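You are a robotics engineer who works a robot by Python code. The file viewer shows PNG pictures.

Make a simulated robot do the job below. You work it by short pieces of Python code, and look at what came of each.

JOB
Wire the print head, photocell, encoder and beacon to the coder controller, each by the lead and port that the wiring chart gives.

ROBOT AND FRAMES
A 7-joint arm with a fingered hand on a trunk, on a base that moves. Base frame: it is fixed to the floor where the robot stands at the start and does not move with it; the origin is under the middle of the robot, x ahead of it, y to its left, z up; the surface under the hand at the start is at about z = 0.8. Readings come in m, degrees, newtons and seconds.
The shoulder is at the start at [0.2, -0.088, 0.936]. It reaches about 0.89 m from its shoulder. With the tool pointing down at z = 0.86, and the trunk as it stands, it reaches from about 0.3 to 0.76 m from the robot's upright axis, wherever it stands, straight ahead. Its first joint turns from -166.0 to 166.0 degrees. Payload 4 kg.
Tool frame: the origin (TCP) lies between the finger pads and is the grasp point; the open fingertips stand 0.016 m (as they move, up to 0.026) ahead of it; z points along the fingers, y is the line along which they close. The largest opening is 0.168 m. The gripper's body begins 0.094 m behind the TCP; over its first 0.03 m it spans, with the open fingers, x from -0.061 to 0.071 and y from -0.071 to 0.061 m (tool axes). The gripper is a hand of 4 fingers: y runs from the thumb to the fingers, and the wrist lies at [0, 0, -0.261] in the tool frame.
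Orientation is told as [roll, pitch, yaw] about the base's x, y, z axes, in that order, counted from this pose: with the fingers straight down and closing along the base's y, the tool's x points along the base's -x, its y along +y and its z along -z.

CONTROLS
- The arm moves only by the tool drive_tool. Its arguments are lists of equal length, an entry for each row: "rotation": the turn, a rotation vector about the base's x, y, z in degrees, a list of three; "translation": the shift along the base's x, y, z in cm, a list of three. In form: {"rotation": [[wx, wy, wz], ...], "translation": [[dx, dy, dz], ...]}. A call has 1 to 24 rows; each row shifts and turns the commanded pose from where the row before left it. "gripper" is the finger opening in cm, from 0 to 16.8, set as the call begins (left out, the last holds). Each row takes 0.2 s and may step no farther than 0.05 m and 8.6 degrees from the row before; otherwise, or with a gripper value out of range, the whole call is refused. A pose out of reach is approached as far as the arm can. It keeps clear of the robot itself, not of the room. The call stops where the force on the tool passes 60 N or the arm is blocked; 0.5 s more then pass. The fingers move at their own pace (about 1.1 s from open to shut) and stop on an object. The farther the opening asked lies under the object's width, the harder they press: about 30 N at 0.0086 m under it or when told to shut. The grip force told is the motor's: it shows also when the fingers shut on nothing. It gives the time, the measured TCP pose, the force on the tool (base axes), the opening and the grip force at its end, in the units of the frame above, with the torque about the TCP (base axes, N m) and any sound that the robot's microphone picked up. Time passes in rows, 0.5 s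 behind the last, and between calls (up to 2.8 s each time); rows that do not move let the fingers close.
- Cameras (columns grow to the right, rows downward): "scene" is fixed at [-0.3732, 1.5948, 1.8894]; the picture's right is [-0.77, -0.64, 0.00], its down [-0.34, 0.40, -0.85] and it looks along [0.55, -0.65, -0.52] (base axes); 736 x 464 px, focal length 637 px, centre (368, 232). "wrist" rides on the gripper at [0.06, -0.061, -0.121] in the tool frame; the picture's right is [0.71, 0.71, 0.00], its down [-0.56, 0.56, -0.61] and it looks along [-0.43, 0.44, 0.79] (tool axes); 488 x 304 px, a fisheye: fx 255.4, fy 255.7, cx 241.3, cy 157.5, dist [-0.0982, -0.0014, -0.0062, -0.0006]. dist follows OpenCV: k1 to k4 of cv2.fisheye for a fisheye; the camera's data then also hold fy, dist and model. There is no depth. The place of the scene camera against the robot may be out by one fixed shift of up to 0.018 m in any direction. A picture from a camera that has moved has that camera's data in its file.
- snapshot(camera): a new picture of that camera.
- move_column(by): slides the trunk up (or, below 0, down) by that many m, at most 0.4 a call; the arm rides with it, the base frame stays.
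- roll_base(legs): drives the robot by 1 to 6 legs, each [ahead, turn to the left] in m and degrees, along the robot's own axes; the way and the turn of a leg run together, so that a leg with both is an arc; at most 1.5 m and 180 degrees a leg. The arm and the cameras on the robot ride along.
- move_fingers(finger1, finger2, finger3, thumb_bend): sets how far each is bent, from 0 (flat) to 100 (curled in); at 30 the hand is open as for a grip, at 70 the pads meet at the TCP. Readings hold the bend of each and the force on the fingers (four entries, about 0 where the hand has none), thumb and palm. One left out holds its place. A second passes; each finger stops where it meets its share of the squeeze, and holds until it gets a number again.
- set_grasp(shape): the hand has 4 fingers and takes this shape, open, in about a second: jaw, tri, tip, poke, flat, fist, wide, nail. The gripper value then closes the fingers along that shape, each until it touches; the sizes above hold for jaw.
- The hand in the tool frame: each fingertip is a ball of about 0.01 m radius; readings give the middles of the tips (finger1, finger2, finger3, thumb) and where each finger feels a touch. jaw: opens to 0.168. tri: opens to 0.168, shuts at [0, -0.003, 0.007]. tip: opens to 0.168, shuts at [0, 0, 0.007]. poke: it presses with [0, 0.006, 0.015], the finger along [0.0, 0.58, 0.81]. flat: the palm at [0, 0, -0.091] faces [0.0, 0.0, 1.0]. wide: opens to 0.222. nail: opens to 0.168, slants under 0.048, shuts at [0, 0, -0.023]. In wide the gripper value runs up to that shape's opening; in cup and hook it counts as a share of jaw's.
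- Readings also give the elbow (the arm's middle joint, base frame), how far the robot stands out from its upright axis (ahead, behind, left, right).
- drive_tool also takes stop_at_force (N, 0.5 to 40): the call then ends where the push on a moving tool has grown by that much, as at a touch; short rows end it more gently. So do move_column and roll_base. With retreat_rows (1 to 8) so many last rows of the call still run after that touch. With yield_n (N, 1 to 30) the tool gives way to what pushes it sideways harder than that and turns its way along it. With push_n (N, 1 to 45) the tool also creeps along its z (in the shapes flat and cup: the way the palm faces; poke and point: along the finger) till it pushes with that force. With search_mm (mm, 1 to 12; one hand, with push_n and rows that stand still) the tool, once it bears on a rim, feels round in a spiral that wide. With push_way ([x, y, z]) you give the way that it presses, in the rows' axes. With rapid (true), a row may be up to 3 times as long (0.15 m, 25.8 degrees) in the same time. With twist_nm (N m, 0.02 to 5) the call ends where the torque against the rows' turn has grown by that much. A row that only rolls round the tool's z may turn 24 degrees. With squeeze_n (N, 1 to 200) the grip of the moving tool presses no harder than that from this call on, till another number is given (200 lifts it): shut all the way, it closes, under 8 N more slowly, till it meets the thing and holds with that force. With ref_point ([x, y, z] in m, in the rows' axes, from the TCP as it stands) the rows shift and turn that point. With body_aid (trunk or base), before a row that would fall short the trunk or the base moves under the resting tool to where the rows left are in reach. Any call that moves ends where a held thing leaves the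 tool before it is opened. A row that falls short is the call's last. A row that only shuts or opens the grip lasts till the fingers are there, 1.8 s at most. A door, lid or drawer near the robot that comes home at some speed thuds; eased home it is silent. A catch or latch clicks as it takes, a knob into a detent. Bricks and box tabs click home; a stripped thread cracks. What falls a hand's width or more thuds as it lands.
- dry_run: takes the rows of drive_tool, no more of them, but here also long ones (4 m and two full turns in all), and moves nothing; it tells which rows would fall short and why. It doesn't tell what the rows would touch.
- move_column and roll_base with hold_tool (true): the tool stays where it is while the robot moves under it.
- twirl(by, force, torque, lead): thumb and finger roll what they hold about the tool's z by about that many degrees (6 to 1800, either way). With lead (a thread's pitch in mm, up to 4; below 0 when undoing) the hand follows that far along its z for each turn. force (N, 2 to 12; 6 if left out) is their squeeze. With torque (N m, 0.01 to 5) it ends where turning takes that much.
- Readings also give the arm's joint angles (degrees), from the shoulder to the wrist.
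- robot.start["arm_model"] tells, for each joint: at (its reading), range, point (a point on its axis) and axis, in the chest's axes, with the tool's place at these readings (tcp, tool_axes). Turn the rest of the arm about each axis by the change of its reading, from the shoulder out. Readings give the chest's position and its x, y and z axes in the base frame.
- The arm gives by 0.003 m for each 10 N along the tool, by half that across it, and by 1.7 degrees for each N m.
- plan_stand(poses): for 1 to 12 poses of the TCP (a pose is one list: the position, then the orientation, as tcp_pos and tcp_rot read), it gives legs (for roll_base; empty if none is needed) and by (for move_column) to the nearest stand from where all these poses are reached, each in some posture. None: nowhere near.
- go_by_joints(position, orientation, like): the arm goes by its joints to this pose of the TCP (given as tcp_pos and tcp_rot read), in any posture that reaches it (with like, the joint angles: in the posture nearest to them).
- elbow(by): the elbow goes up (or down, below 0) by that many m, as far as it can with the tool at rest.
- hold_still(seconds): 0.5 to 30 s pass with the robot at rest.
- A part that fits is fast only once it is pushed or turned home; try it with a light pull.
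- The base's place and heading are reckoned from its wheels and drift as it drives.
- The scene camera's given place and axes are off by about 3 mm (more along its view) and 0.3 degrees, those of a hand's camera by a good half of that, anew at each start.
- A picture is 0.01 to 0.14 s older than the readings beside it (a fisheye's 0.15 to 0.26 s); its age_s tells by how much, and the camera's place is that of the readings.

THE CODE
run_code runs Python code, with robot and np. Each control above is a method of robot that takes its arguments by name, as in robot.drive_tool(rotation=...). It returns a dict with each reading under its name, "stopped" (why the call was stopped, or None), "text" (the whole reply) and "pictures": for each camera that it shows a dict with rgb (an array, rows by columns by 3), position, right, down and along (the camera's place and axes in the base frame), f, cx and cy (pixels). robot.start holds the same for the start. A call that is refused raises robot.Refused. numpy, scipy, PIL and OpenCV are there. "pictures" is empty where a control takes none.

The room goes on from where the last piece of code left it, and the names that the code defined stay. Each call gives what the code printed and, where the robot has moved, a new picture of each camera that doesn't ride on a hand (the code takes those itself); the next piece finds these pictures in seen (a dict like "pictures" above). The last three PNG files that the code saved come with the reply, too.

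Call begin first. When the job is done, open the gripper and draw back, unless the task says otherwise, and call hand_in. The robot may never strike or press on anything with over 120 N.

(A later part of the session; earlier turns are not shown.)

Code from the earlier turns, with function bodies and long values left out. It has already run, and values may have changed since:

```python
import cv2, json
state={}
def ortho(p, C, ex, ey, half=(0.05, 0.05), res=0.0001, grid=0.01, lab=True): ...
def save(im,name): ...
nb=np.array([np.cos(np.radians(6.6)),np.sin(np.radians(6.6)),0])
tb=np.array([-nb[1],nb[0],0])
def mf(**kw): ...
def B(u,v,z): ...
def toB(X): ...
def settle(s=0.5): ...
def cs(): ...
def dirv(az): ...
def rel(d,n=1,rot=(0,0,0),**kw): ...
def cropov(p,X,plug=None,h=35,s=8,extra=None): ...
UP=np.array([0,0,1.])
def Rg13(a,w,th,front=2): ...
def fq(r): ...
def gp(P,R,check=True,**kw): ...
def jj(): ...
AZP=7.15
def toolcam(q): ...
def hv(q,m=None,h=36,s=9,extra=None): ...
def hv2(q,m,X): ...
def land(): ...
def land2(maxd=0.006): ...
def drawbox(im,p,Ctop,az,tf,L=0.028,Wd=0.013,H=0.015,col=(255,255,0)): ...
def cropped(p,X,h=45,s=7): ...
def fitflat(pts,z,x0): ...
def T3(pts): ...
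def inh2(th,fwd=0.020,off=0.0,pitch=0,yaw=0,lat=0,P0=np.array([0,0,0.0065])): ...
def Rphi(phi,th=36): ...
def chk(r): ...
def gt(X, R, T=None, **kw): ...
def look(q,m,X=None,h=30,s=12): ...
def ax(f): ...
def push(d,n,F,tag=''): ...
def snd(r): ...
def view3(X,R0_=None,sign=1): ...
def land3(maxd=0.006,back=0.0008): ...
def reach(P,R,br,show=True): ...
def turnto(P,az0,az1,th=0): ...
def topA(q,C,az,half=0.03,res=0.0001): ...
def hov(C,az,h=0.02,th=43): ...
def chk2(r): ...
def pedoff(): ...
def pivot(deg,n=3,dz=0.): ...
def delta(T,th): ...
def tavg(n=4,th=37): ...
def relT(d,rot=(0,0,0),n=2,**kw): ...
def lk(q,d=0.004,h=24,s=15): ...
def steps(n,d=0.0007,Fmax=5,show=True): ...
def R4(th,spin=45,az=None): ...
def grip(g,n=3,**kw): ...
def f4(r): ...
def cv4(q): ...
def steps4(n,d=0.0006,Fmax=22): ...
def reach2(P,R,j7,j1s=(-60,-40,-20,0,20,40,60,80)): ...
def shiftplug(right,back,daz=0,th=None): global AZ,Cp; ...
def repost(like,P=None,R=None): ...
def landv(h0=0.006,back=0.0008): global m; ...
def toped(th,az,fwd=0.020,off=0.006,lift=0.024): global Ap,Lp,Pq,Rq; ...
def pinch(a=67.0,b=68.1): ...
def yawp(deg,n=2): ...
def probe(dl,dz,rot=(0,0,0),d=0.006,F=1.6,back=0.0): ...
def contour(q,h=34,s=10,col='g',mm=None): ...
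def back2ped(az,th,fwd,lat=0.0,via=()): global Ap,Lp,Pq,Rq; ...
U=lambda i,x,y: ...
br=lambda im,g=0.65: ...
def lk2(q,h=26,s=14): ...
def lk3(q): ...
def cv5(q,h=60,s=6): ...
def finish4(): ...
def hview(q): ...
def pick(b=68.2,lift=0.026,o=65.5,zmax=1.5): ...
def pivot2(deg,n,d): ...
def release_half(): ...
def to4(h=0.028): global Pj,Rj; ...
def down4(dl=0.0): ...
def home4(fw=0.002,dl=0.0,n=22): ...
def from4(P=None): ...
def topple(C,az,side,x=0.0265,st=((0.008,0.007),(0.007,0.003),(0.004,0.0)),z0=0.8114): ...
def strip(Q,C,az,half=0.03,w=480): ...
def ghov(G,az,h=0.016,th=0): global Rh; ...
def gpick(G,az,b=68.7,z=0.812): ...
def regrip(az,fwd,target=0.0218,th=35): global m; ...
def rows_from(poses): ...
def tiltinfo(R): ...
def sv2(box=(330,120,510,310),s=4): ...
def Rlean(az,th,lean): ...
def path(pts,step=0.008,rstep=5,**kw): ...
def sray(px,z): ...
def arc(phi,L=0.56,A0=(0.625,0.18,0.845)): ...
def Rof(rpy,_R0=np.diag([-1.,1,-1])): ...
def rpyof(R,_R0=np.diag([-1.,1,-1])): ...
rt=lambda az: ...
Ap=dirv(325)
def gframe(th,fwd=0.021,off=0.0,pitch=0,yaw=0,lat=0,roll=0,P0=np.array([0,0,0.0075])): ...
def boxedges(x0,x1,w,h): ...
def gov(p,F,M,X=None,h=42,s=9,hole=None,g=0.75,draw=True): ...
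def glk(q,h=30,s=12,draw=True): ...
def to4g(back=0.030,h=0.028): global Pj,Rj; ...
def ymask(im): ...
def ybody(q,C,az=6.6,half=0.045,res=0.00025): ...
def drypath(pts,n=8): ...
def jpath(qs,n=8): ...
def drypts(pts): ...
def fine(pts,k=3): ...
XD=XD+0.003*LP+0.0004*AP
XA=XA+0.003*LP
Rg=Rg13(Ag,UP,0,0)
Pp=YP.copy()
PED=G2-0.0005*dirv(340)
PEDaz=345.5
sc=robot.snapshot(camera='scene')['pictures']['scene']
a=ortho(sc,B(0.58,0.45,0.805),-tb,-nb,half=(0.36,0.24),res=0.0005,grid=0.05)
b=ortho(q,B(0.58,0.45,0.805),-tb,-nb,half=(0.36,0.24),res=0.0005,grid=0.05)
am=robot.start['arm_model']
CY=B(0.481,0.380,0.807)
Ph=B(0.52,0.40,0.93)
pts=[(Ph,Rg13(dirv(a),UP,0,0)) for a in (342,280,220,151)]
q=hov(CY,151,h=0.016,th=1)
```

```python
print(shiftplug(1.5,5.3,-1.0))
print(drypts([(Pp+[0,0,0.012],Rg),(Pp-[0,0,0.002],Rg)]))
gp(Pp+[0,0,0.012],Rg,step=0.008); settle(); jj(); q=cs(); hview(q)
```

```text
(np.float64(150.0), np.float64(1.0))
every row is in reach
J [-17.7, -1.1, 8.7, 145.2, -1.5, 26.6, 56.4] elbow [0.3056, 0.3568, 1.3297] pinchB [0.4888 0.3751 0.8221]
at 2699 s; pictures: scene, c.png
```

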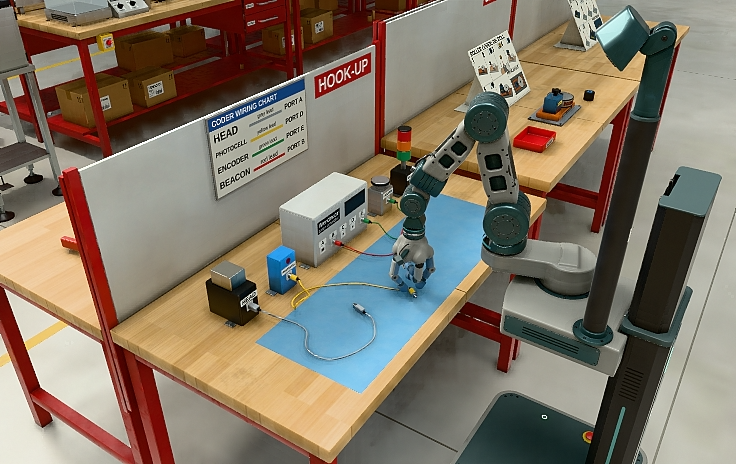

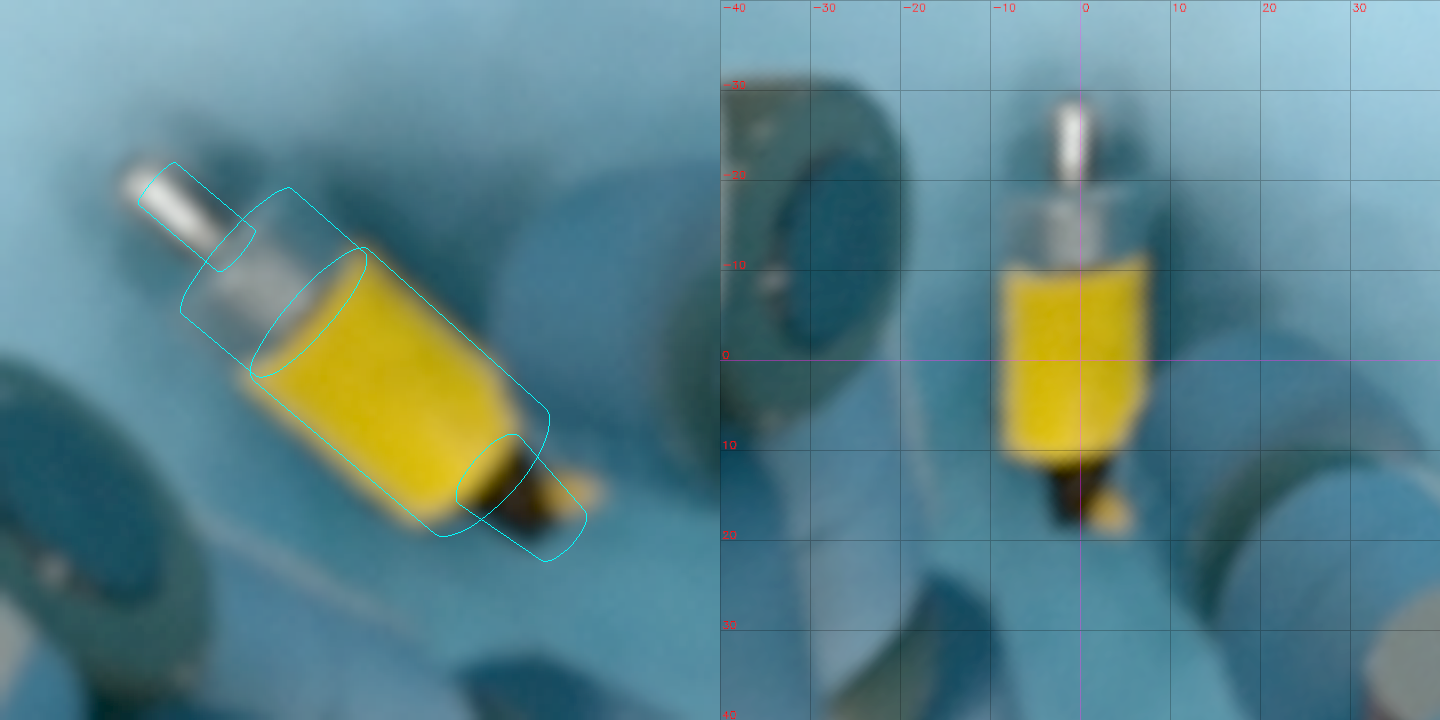

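```python
print(shiftplug(-0.6,-0.8,0))
q=pick(o=65.3,lift=0.012)
save(br(hv(q,inh2(1,fwd=0.020,off=0.003),h=45,s=8)),'c.png'); jj()
```

```text
(np.float64(150.0), np.float64(1.0))
t=2704.3 f1=(20.2,6.5) f3=(-19.7,6.9) F=0.1,0.2 oth=0.0,0.1 grip=0.1 ext=[0.0, -0.1, 0.0] touch=None,None stopped in row 10: the force on the tool changed by as much as was asked; the commanded pose now lies on the row's line, as far along as the tool got
t=2705.4 f1=(20.2,6.5) f3=(-19.7,6.9) F=0.0,0.0 oth=0.0,0.0 grip=0.0 ext=[0.6, -0.2, -0.9] touch=None,None 
landed [0.3 0.3 0.4]
t=2706.3 f1=(15.5,7.5) f3=(-16.3,7.4) F=0.0,0.1 oth=0.0,0.0 grip=0.1 ext=[0.5, -0.7, -1.1] touch=None,None 
t=2707.5 f1=(14.4,6.6) f3=(-14.4,7.0) F=2.7,3.2 oth=0.0,0.0 grip=2.5 ext=[-0.2, 0.2, -1.5] touch=[0.0068, -0.0001, 0.0095],[-0.0068, 0.0002, 0.0084] 
t=2708.2 f1=(13.0,5.8) f3=(-14.4,7.0) F=2.6,2.9 oth=0.1,0.1 grip=2.6 ext=[-0.5, 0.1, -0.6] touch=[0.006, 0.0008, 0.0088],[-0.0072, -0.0006, 0.0096] 
t=2709.5 f1=(13.0,5.8) f3=(-14.4,7.0) F=2.6,2.8 oth=0.1,0.1 grip=3.0 ext=[0.1, -0.5, -0.1] touch=[0.0059, -0.0002, 0.009],[-0.0067, -0.0002, 0.0091] 
J [-18.5, -1.2, 7.6, 145.1, -0.8, 28.2, 57.0] elbow [0.299, 0.3551, 1.3356] pinchB [0.487  0.3776 0.8277]
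at 2709 s; pictures: scene, c.png
```

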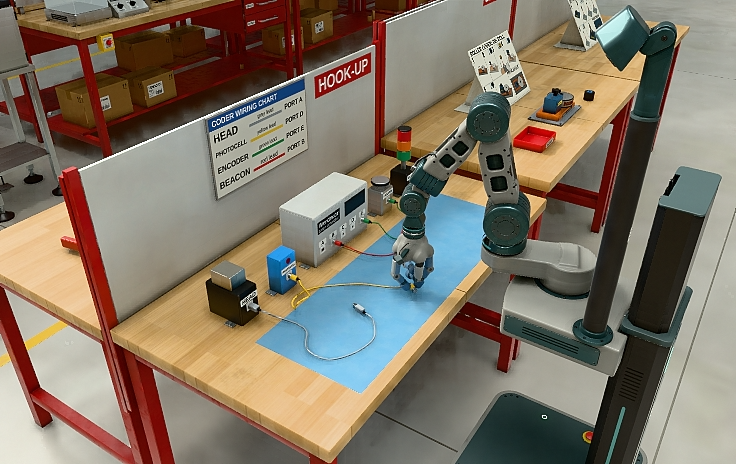

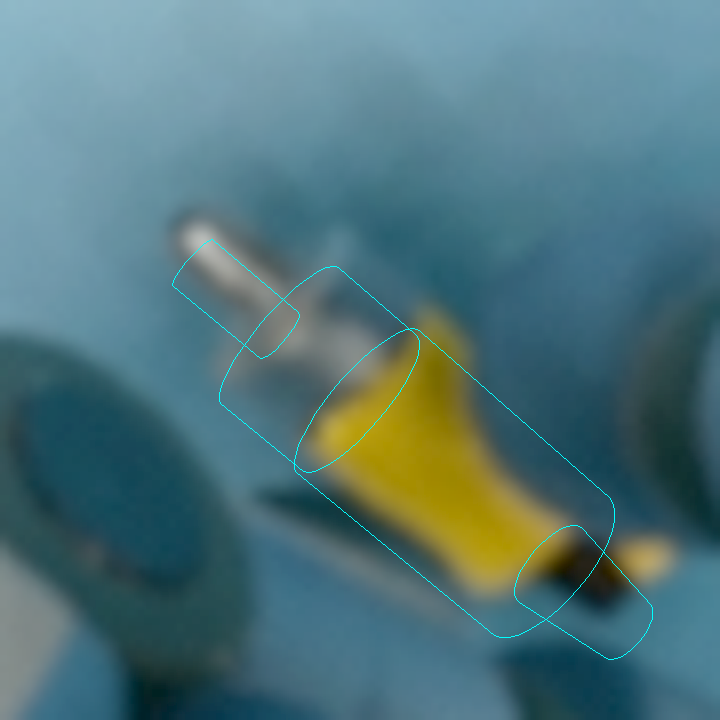

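```python
seq=[(0.500,0.360,190),(0.515,0.340,235),(0.540,0.328,280),(0.565,0.325,315),(0.585,0.330,345.5)]
pts=[(B(u,v,0.826),Rg13(dirv(a),UP,1,0)) for u,v,a in seq]
print(drypts(pts))
ims=[]
for P,R in pts:
    r=gp(P,R,step=0.006,rstep=5); chk2(r)
    ims.append(sv2((270,230,450,370),3))
jj(); q=cs()
save(np.vstack([np.hstack(ims[:3]),np.hstack(ims[3:]+[cv2.resize(br(hv(q,inh2(1,fwd=0.020,off=0.003),h=45,s=8)),(540,420))])]),'c.png')
```

```text
every row is in reach
t=2711.7 f1=(13.0,5.8) f3=(-14.4,7.0) F=2.5,2.8 oth=0.0,0.0 grip=2.7 ext=[0.4, -0.6, 1.0] touch=[0.0054, -0.0003, 0.0093],[-0.007, 0.0001, 0.0089] 
t=2713.9 f1=(13.0,5.8) f3=(-14.4,7.0) F=2.5,2.8 oth=0.0,0.0 grip=2.4 ext=[0.1, -0.1, 0.6] touch=[0.0053, 0.0, 0.0092],[-0.0063, -0.0004, 0.0093] 
t=2716.5 f1=(13.0,5.8) f3=(-14.4,7.0) F=2.6,2.9 oth=0.1,0.0 grip=2.5 ext=[-0.6, -0.4, -0.9] touch=[0.0059, -0.0001, 0.0088],[-0.0075, 0.0003, 0.0086] 
t=2718.5 f1=(13.0,5.8) f3=(-14.4,7.0) F=2.5,2.7 oth=0.0,0.0 grip=2.7 ext=[0.1, 0.1, -0.6] touch=[0.0061, 0.0003, 0.0093],[-0.0073, 0.0, 0.0094] 
t=2720.3 f1=(13.0,5.8) f3=(-14.4,7.0) F=2.5,2.7 oth=0.0,0.0 grip=2.9 ext=[0.0, 0.2, 0.4] touch=[0.0062, -0.0002, 0.0089],[-0.0069, -0.0006, 0.0091] 
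J [15.6, -39.5, 23.3, 120.5, 1.0, 35.5, -135.5] elbow [0.3671, 0.2979, 1.3073] pinchB [0.5863 0.3311 0.8267]
at 2720 s; pictures: scene, c.png
```

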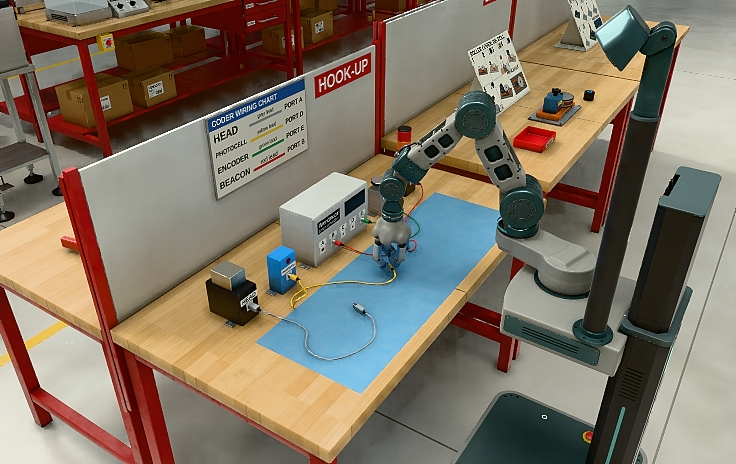

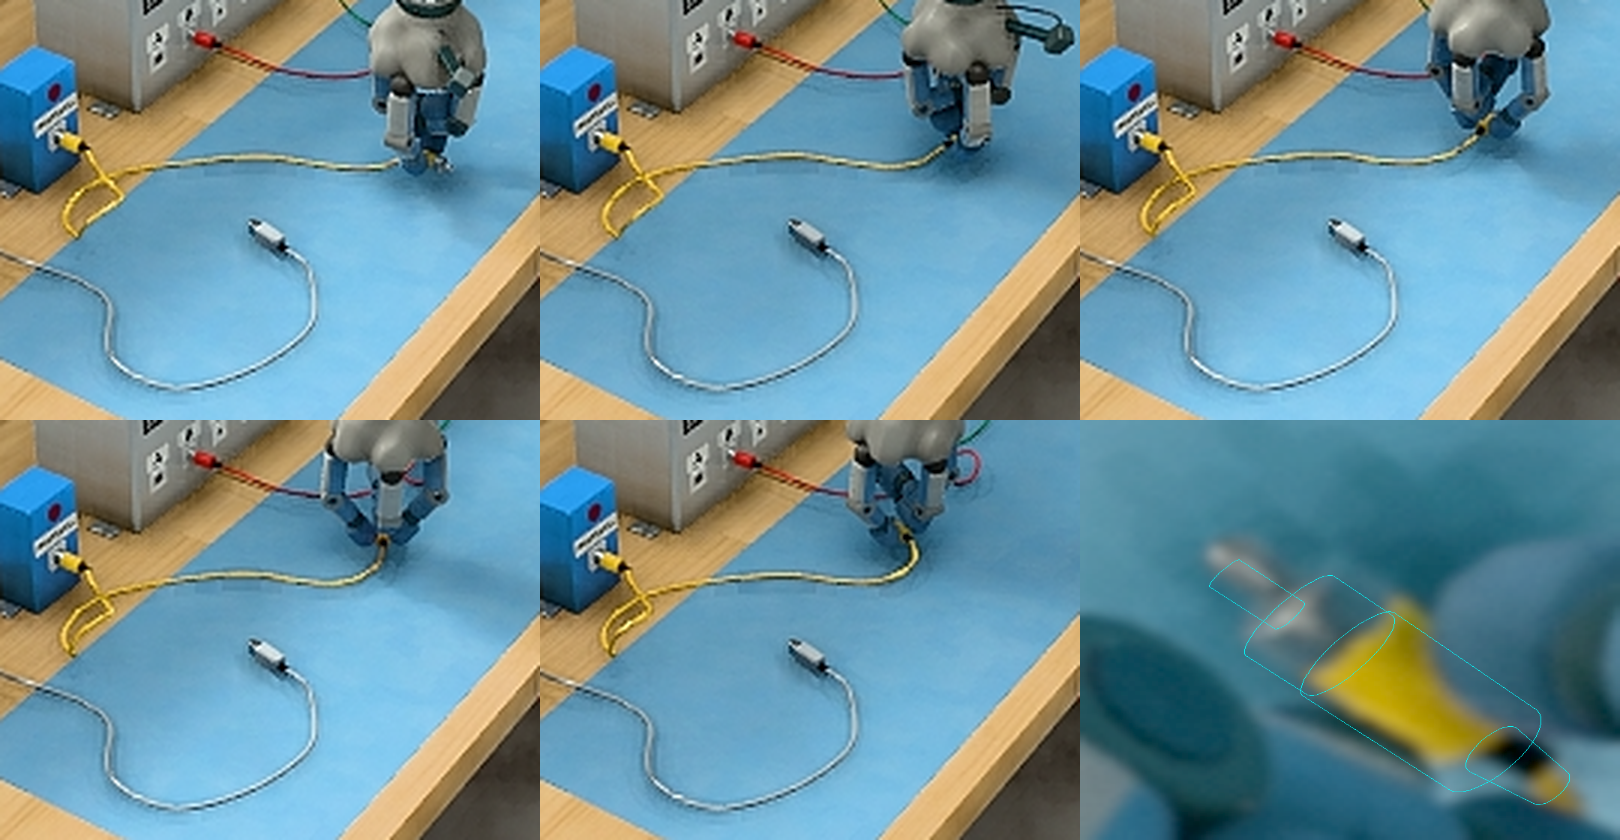

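```python
Rv=Rg13(dirv(345.5),UP,2,0)
seq=[(0.585,0.37,0.845),(0.575,0.42,0.85),(0.565,0.47,0.85),(0.550,0.500,0.85)]
ims=[]
for u,v,z in seq:
    r=gp(B(u,v,z),Rv,step=0.007,rstep=5); chk2(r)
    ims.append(sv2((270,230,450,370),4))
settle(); jj(); q=cs()
save(np.vstack([np.hstack(ims[:2]),np.hstack(ims[2:])]),'a.png')
save(np.hstack([br(cv2.resize(topA(q,PED,PEDaz,0.04),(720,720))),br(hv(q,inh2(2,fwd=0.020,off=0.003),h=45,s=8))]),'c.png')
```

```text
t=2722.1 f1=(13.0,5.8) f3=(-14.4,7.0) F=2.6,2.7 oth=0.1,0.0 grip=2.5 ext=[0.0, 0.3, 0.6] touch=[0.0056, -0.0002, 0.0084],[-0.0076, -0.0005, 0.0085] 
t=2724.1 f1=(13.0,5.8) f3=(-14.4,7.0) F=2.5,2.7 oth=0.1,0.0 grip=2.5 ext=[-0.3, 0.1, -0.3] touch=[0.0062, -0.0009, 0.0088],[-0.0074, 0.0002, 0.0099] 
t=2726.2 f1=(13.0,5.8) f3=(-14.4,7.0) F=2.5,2.7 oth=0.0,0.0 grip=2.4 ext=[0.0, -0.6, 0.5] touch=[0.0066, 0.0005, 0.0091],[-0.0075, -0.0003, 0.0091] 
t=2727.6 f1=(13.0,5.8) f3=(-14.4,7.0) F=2.5,2.6 oth=0.1,0.0 grip=2.7 ext=[-0.3, 0.1, 0.8] touch=[0.006, -0.0005, 0.0098],[-0.0071, 0.0002, 0.0088] 
J [-2.0, -42.6, 24.7, 112.1, 2.3, 42.5, -115.6] elbow [0.3381, 0.3869, 1.3027] pinchB [0.5502 0.4985 0.8488]
at 2728 s; pictures: scene, a.png, c.png
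```

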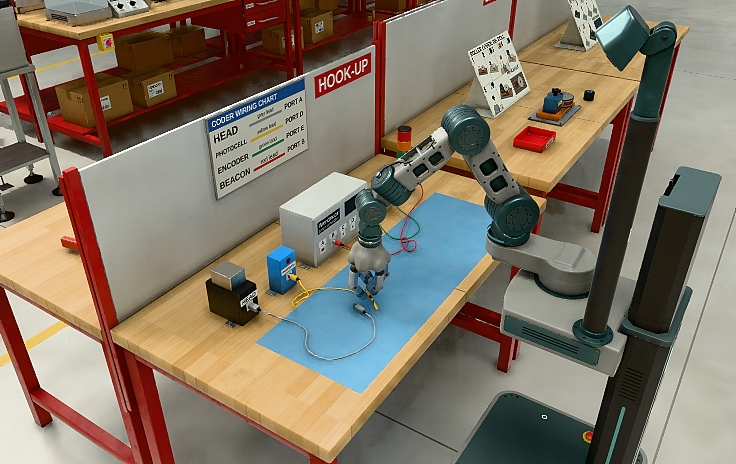

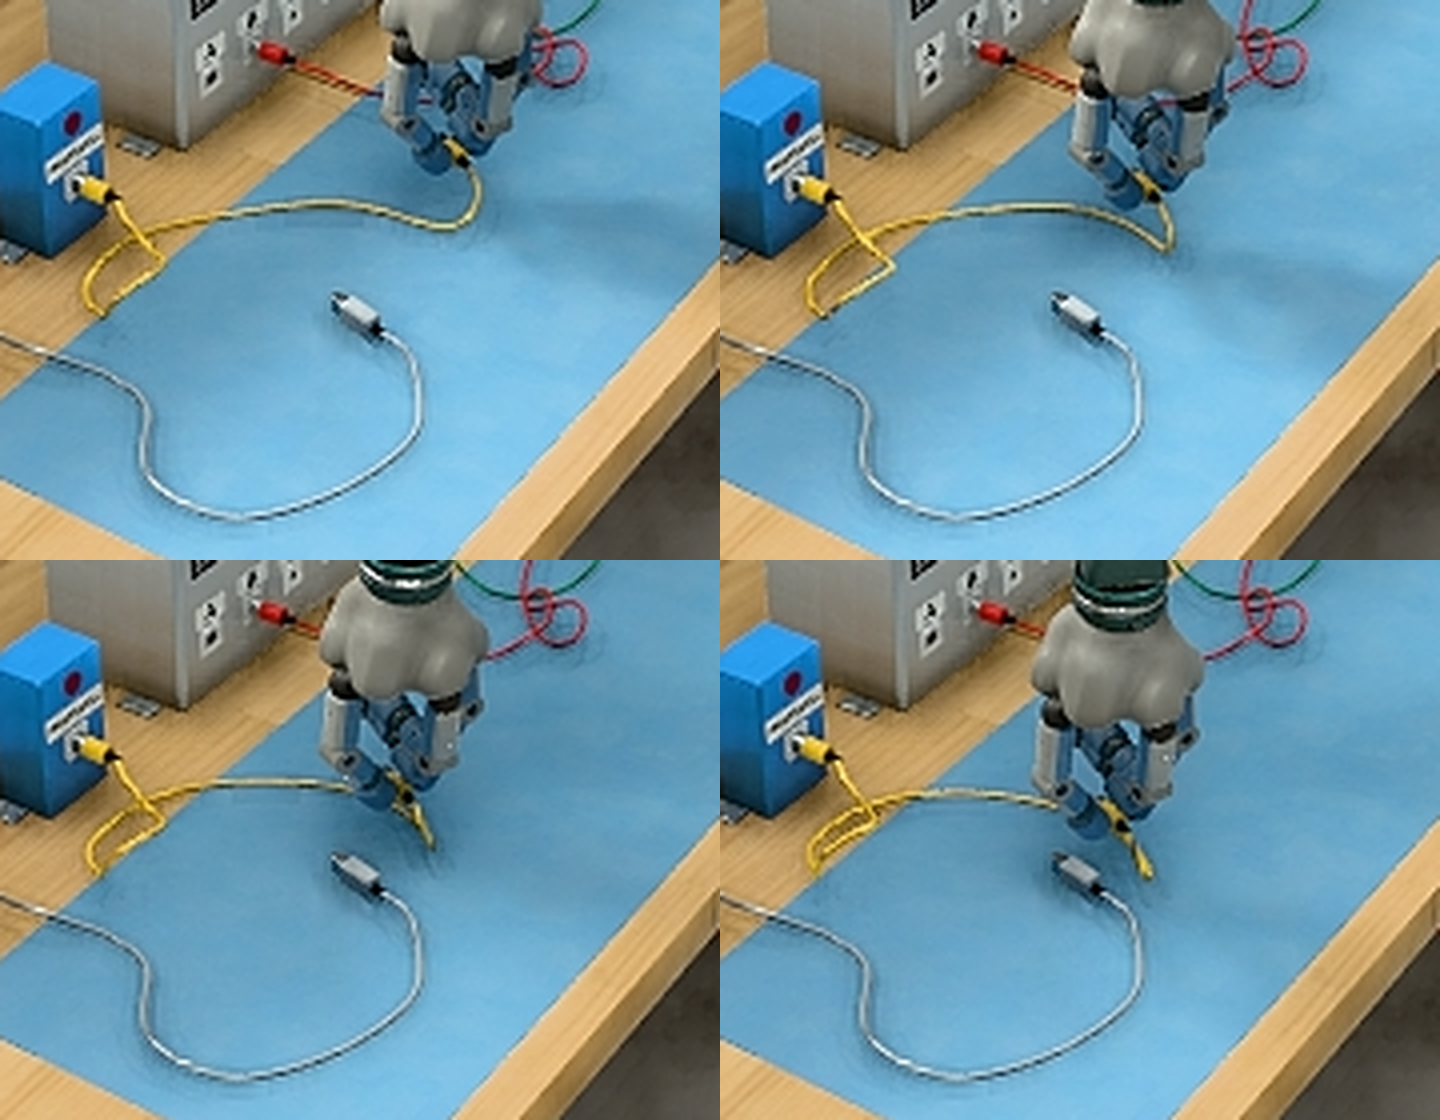

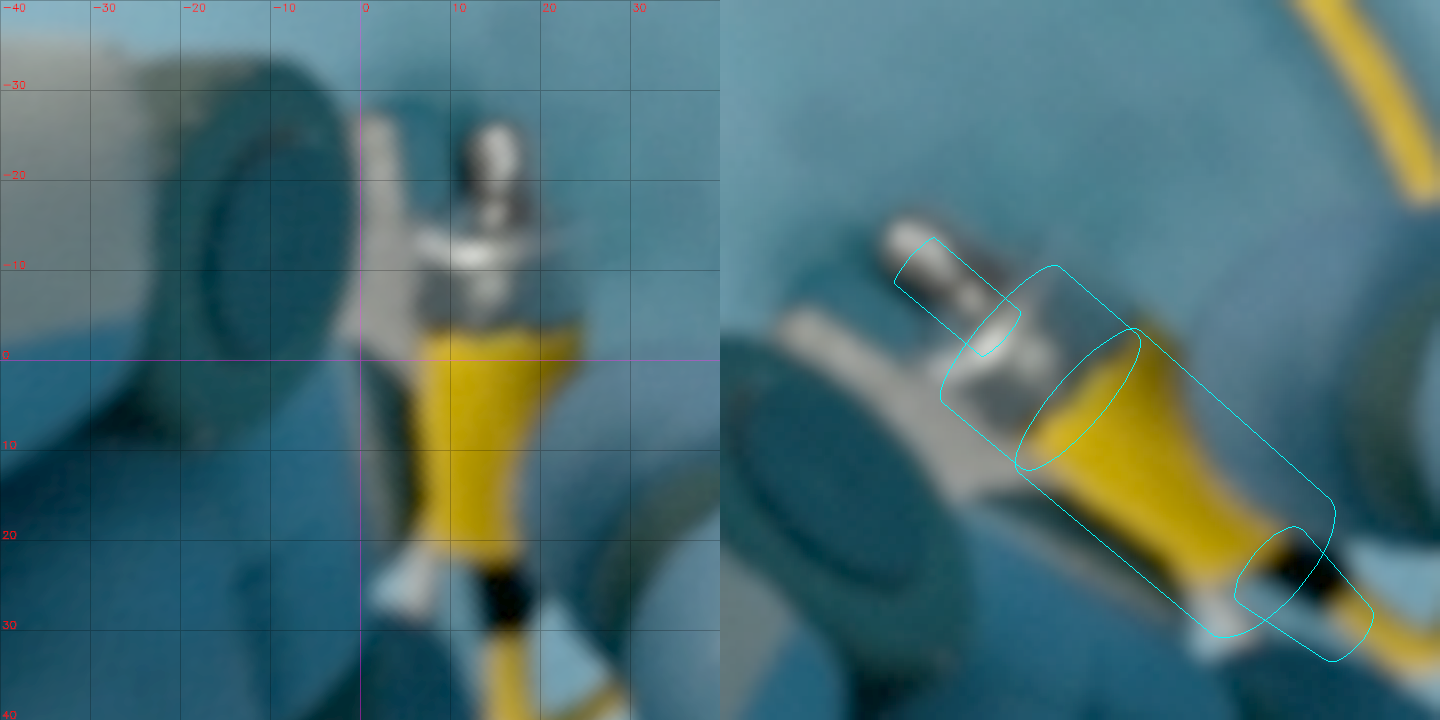

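```python
r=gp(B(0.512,0.522,0.845),Rv,step=0.007,rstep=5); chk2(r); settle(); q=cs()
print(toB(PED),PEDaz)
save(np.hstack([br(cv2.resize(topA(q,PED,PEDaz,0.04),(720,720))),cv2.resize(sv2((300,250,420,370),6),(720,720))]),'c.png')
```

```text
t=2730.0 f1=(13.0,5.8) f3=(-14.4,7.0) F=2.5,2.7 oth=0.1,0.1 grip=2.7 ext=[-0.1, -0.2, -0.4] touch=[0.0061, -0.0006, 0.0094],[-0.0071, 0.0001, 0.0097] 
[0.5599 0.5262 0.8165] 345.5
at 2730 s; pictures: scene, c.png
```

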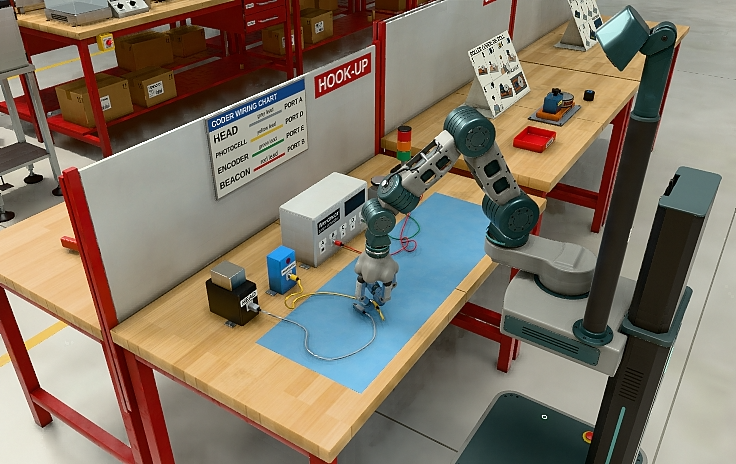

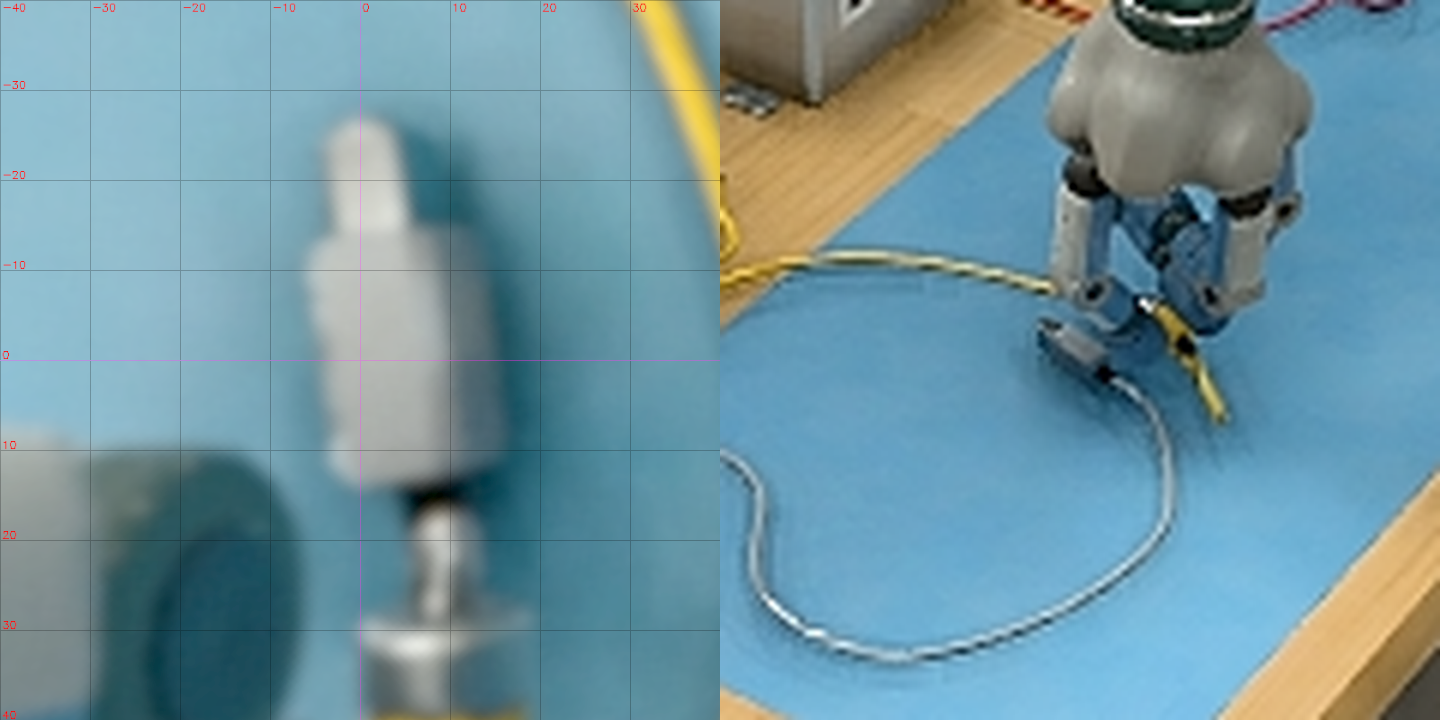

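```python
PED=PED-0.0019*np.cross(UP,dirv(PEDaz)); PEDaz=351.5
r=gp(B(0.555,0.524,0.845),Rg13(dirv(PEDaz),UP,2,0),step=0.007,rstep=5); chk2(r)
toped(2,PEDaz,fwd=0.0195,off=0.0045,lift=0.0001); q0=cs()
save(np.hstack([br(hv(q0,inh2(2,fwd=0.020,off=0.003),h=45,s=8)),cv2.resize(sv2((300,250,420,370),6),(720,720))]),'c.png')
```

```text
t=2732.2 f1=(13.0,5.8) f3=(-14.4,7.0) F=2.4,2.5 oth=0.1,0.0 grip=2.4 ext=[0.3, 1.0, 0.1] touch=[0.0056, 0.0002, 0.0099],[-0.0082, 0.0003, 0.0092] 
t=2732.6 f1=(13.0,5.8) f3=(-14.4,7.0) F=2.4,2.6 oth=0.1,0.0 grip=2.5 ext=[0.4, 1.0, -0.3] touch=[0.0067, -0.0001, 0.0088],[-0.0069, -0.0002, 0.0089] 
t=2733.3 f1=(13.0,5.8) f3=(-14.4,7.0) F=2.4,2.5 oth=0.0,0.1 grip=3.2 ext=[0.3, -0.1, 0.8] touch=[0.0061, -0.0005, 0.0086],[-0.007, 0.0001, 0.0093] 
t=2734.9 f1=(16.1,8.1) f3=(-14.4,7.0) F=0.3,1.1 oth=0.1,0.1 grip=0.8 ext=[0.0, -0.4, 1.1] touch=[0.0076, -0.0007, 0.0116],[-0.0058, 0.0004, 0.0101] stopped in row 6: the force on the tool changed by as much as was asked; the commanded pose now lies on the row's line, as far along as the tool got
ped [-1.1  0.7  5.6]
at 2735 s; pictures: scene, c.png
```

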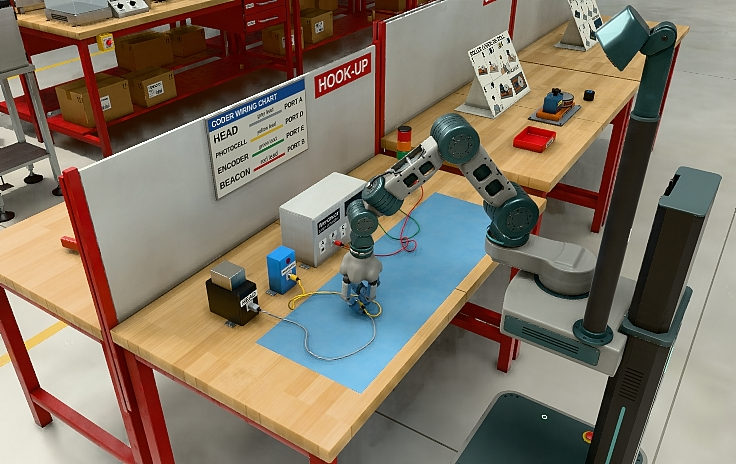

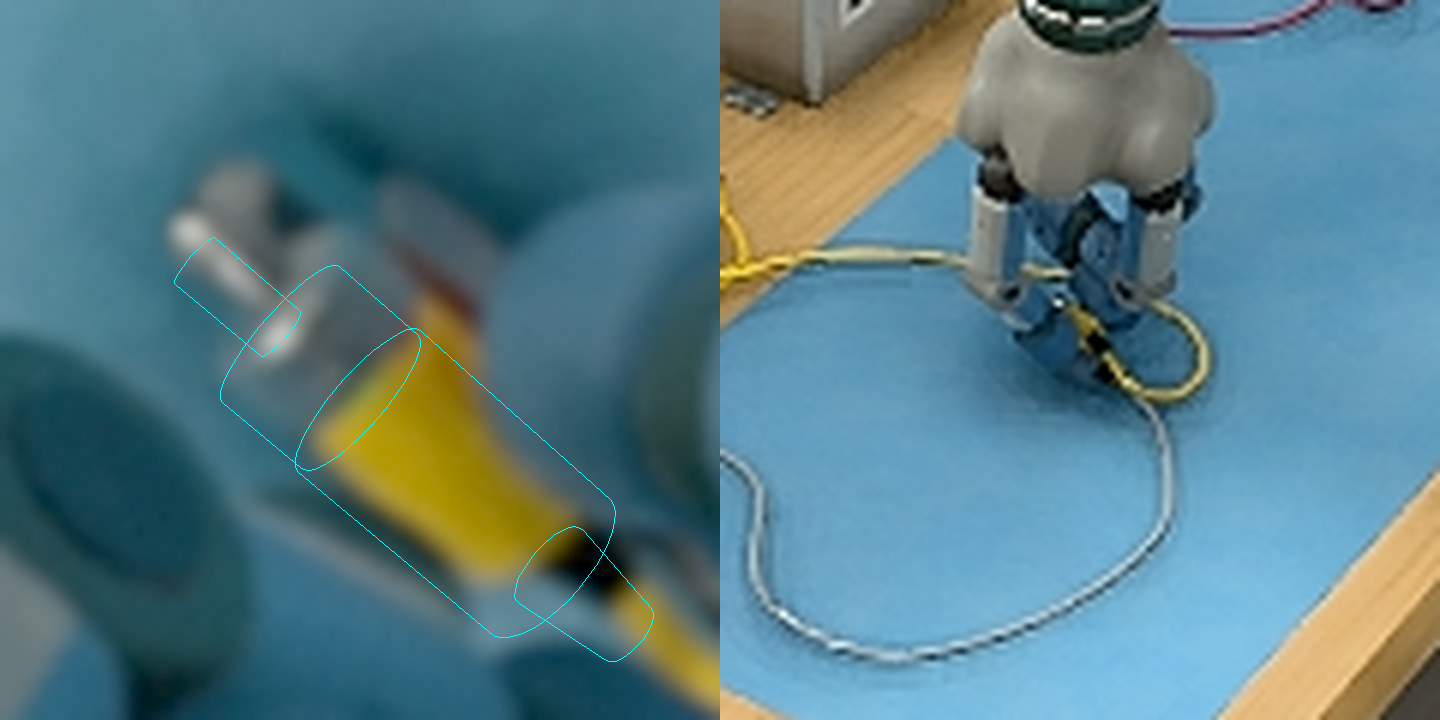

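```python
fwd=0.0195; target=0.0218
r=mf(finger1=66.9,finger3=66.9); fq(r)
r=pivot2(16,2,-(target-fwd)*Ap+[0,0,-0.0052]); fq(r); print(pedoff()); qa=cs()
r=pivot(35-18,n=2,dz=0); fq(r); print(pedoff())
r=mf(finger1=68.3,finger3=68.3); fq(r); T=tavg(3,35); q=cs(); print(pedoff()); jj()
m=inh2(35,fwd=target,off=0)
save(br(np.hstack([hv(qa,inh2(18,fwd=target),h=40,s=9),hv(q,m,h=40,s=9)])),'c.png')
```

```text
t=2735.9 f1=(18.5,6.8) f3=(-18.0,6.9) F=0.0,0.0 oth=0.1,0.1 grip=0.1 ext=[-0.6, -0.1, 0.0] touch=None,None 
t=2736.8 f1=(18.5,6.8) f3=(-18.0,6.9) F=0.2,0.1 oth=0.1,0.0 grip=0.1 ext=[-0.5, 0.2, 0.4] touch=None,None 
[-4.  -0.3 -0.2]
t=2737.6 f1=(18.5,6.8) f3=(-18.0,6.9) F=0.1,0.0 oth=0.0,0.0 grip=0.1 ext=[-0.7, -0.6, -0.7] touch=None,None 
[-4.2 -0.6 -0.8]
t=2738.7 f1=(14.0,6.6) f3=(-13.4,7.2) F=4.8,4.7 oth=0.0,0.0 grip=5.1 ext=[0.3, 0.5, -0.7] touch=[0.0066, -0.0007, 0.0071],[-0.0073, 0.0006, 0.0069] 
t=2740.2 f1=(14.0,6.6) f3=(-13.4,7.2) F=5.0,5.0 oth=0.0,0.1 grip=4.9 ext=[0.6, -0.4, 0.3] touch=[0.0074, 0.0002, 0.0073],[-0.0064, 0.0001, 0.007] 
touch mean [ 7.4   0.    7.   -6.7  -0.33  7.13] tipz 6.9 shallow~ 0.1
[-4.4 -0.4 -1. ]
J [-14.6, -58.4, 32.2, 125.1, 36.7, 17.4, -104.8] elbow [0.2731, 0.4811, 1.2817] pinchB [0.5549 0.5252 0.8225]
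at 2740 s; pictures: scene, c.png
```

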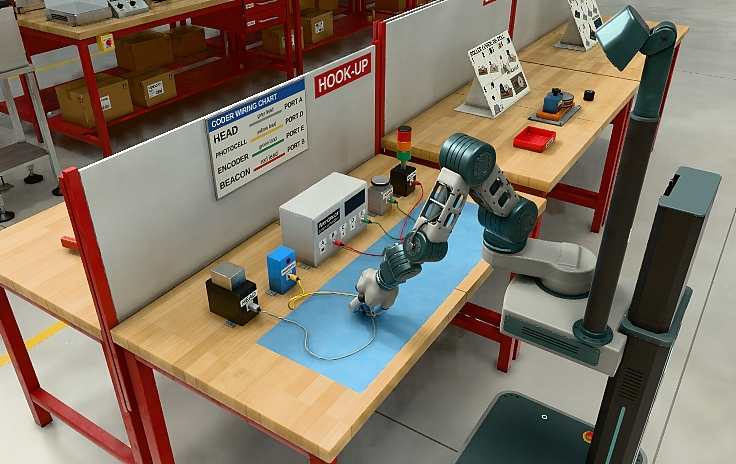

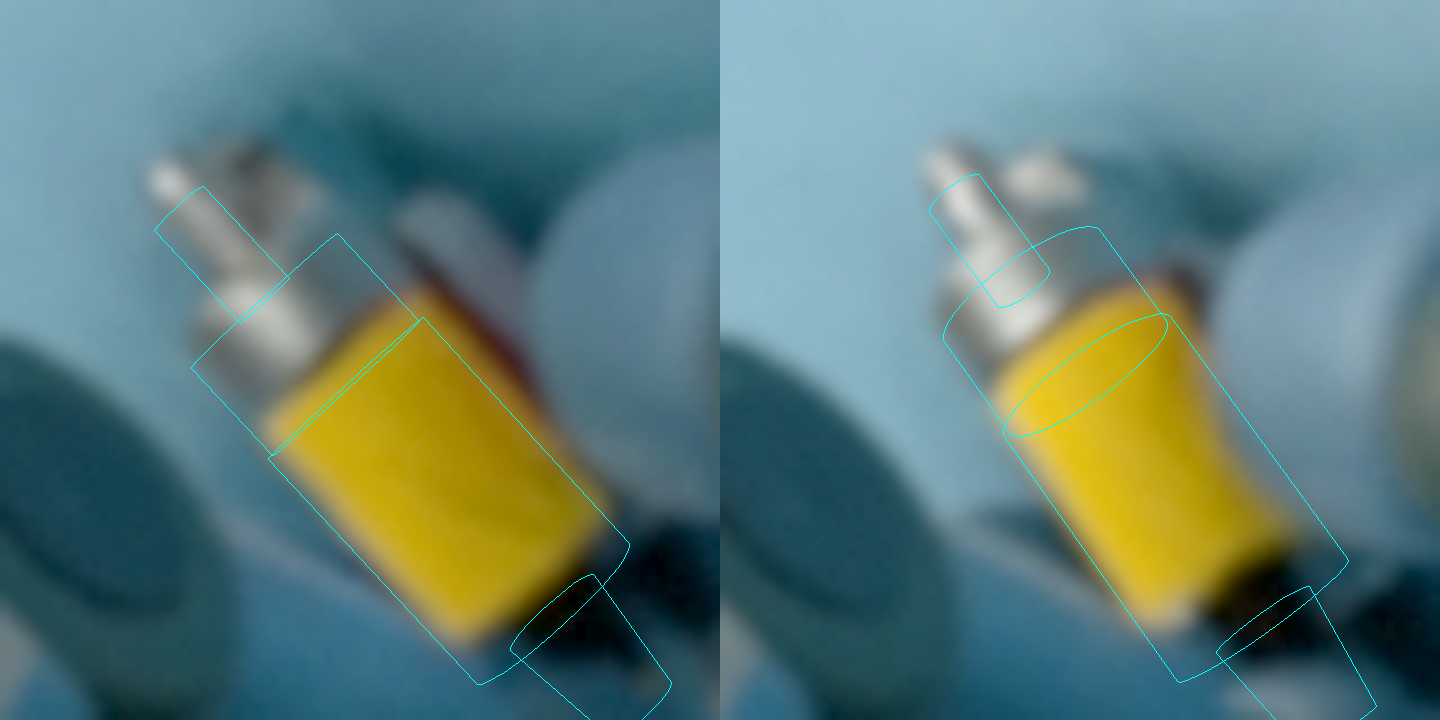

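```python
r=mf(finger1=69.5,finger3=69.5); fq(r)
r=rel([0,0,0.006],n=2); chk2(r)
r=rel([0,0,0.03],n=4); chk2(r)
r=gp(B(0.575,0.47,0.865),state['R'],step=0.008); chk2(r)
T=tavg(2,35); q=cs()
m=inh2(35,fwd=0.0225,lat=0.0,yaw=0,P0=np.array([0,0,0.0085]))
m2=inh2(35,fwd=0.0232,lat=0.0,yaw=0,P0=np.array([0,0,0.0075]))
save(br(np.hstack([hv(q,m,h=40,s=9),hv(q,m2,h=40,s=9)])),'c.png')
```

```text
t=2741.1 f1=(13.9,8.8) f3=(-13.9,10.1) F=6.6,6.9 oth=0.0,0.1 grip=6.9 ext=[0.3, 1.3, 2.6] touch=[0.0066, -0.0005, 0.0093],[-0.0076, -0.0002, 0.0091] 
t=2741.9 f1=(13.9,8.8) f3=(-13.9,10.1) F=6.4,6.5 oth=0.1,0.1 grip=6.6 ext=[0.1, -1.0, 0.5] touch=[0.0071, -0.0001, 0.0093],[-0.0068, 0.0001, 0.0094] 
t=2742.9 f1=(13.9,8.8) f3=(-13.9,10.1) F=6.4,6.3 oth=0.1,0.0 grip=6.3 ext=[-0.6, 0.4, -0.7] touch=[0.0073, 0.0002, 0.0104],[-0.0069, 0.0, 0.009] 
t=2744.8 f1=(13.9,8.8) f3=(-13.9,10.1) F=6.4,6.4 oth=0.0,0.0 grip=6.2 ext=[-0.5, 0.2, -0.1] touch=[0.0065, 0.0002, 0.0087],[-0.0075, 0.0004, 0.0091] 
t=2745.9 f1=(13.9,8.8) f3=(-13.9,10.1) F=6.4,6.4 oth=0.1,0.0 grip=6.0 ext=[0.2, -0.2, 0.1] touch=[0.0072, 0.0001, 0.009],[-0.0064, -0.0002, 0.0089] 
touch mean [ 7.3  -0.2   9.2  -6.55 -0.25  9.  ] tipz 9.4 shallow~ -0.7
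at 2746 s; pictures: scene, c.png
```

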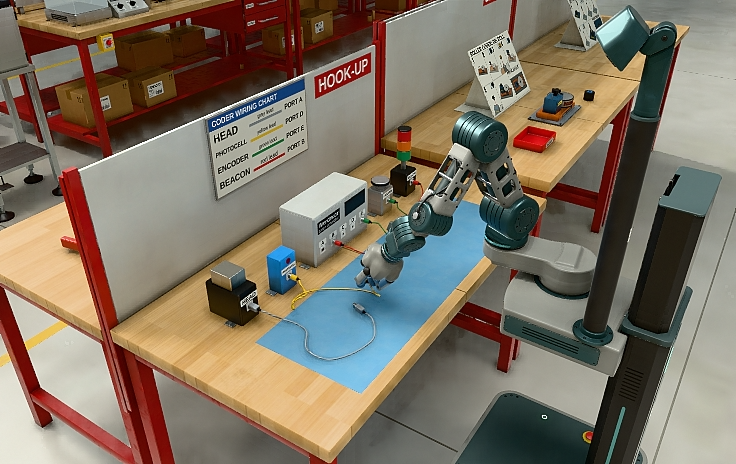

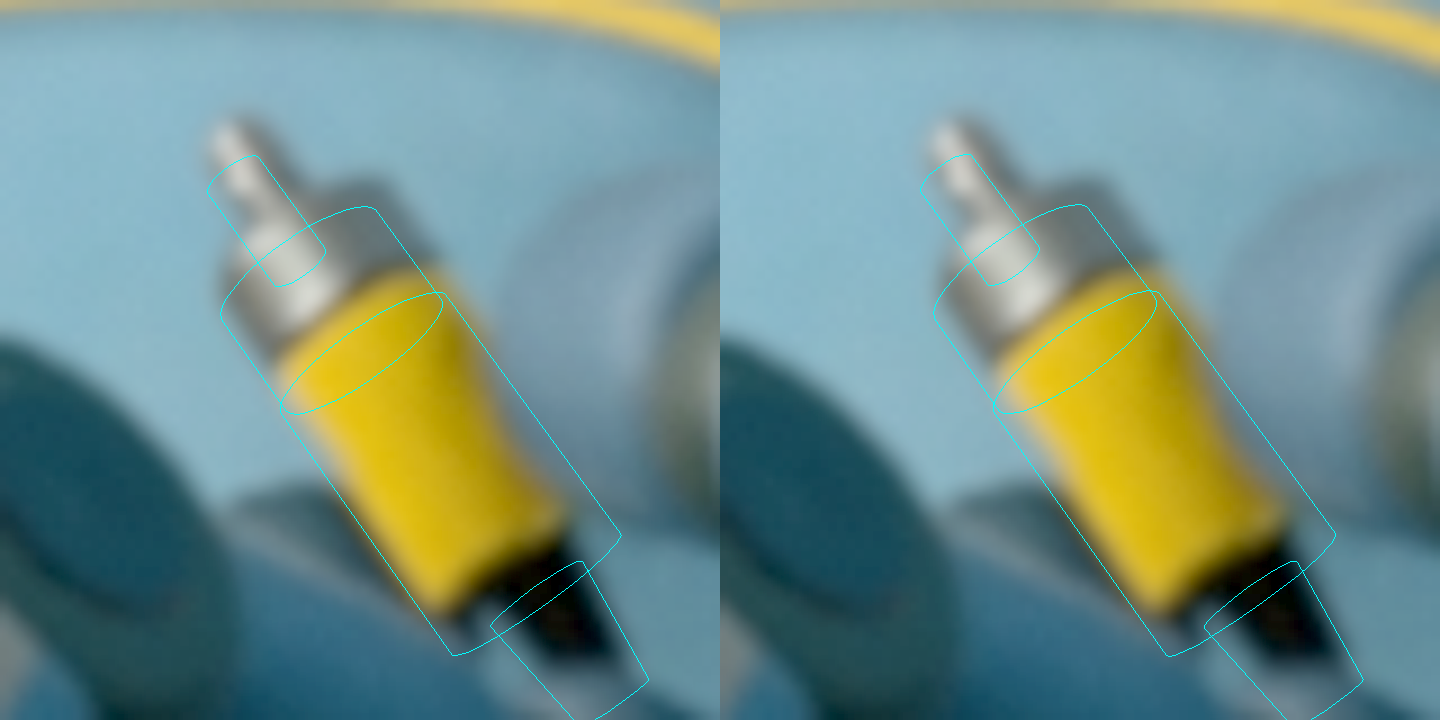

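```python
m=inh2(35,fwd=0.0238,lat=-0.0010,yaw=-1.5,P0=np.array([0,0,0.0094]))
m2=inh2(35,fwd=0.0240,lat=-0.0006,yaw=-2.5,pitch=-2,P0=np.array([0,0,0.0094]))
c=toolcam(q)
save(br(np.hstack([cropov(c,m[0]-0.008*m[1],m,h=30,s=12),cropov(c,m[0]-0.008*m[1],m2,h=30,s=12)])),'c.png')
save(br(cropov(c,m[0]-0.008*m[1],None,h=30,s=12)),'d.png')
print(toB(XD),toB(XA))
```

```text
[0.7819 0.242  0.849 ] [0.78   0.398  0.8487]
at 2746 s; pictures: c.png, d.png
```

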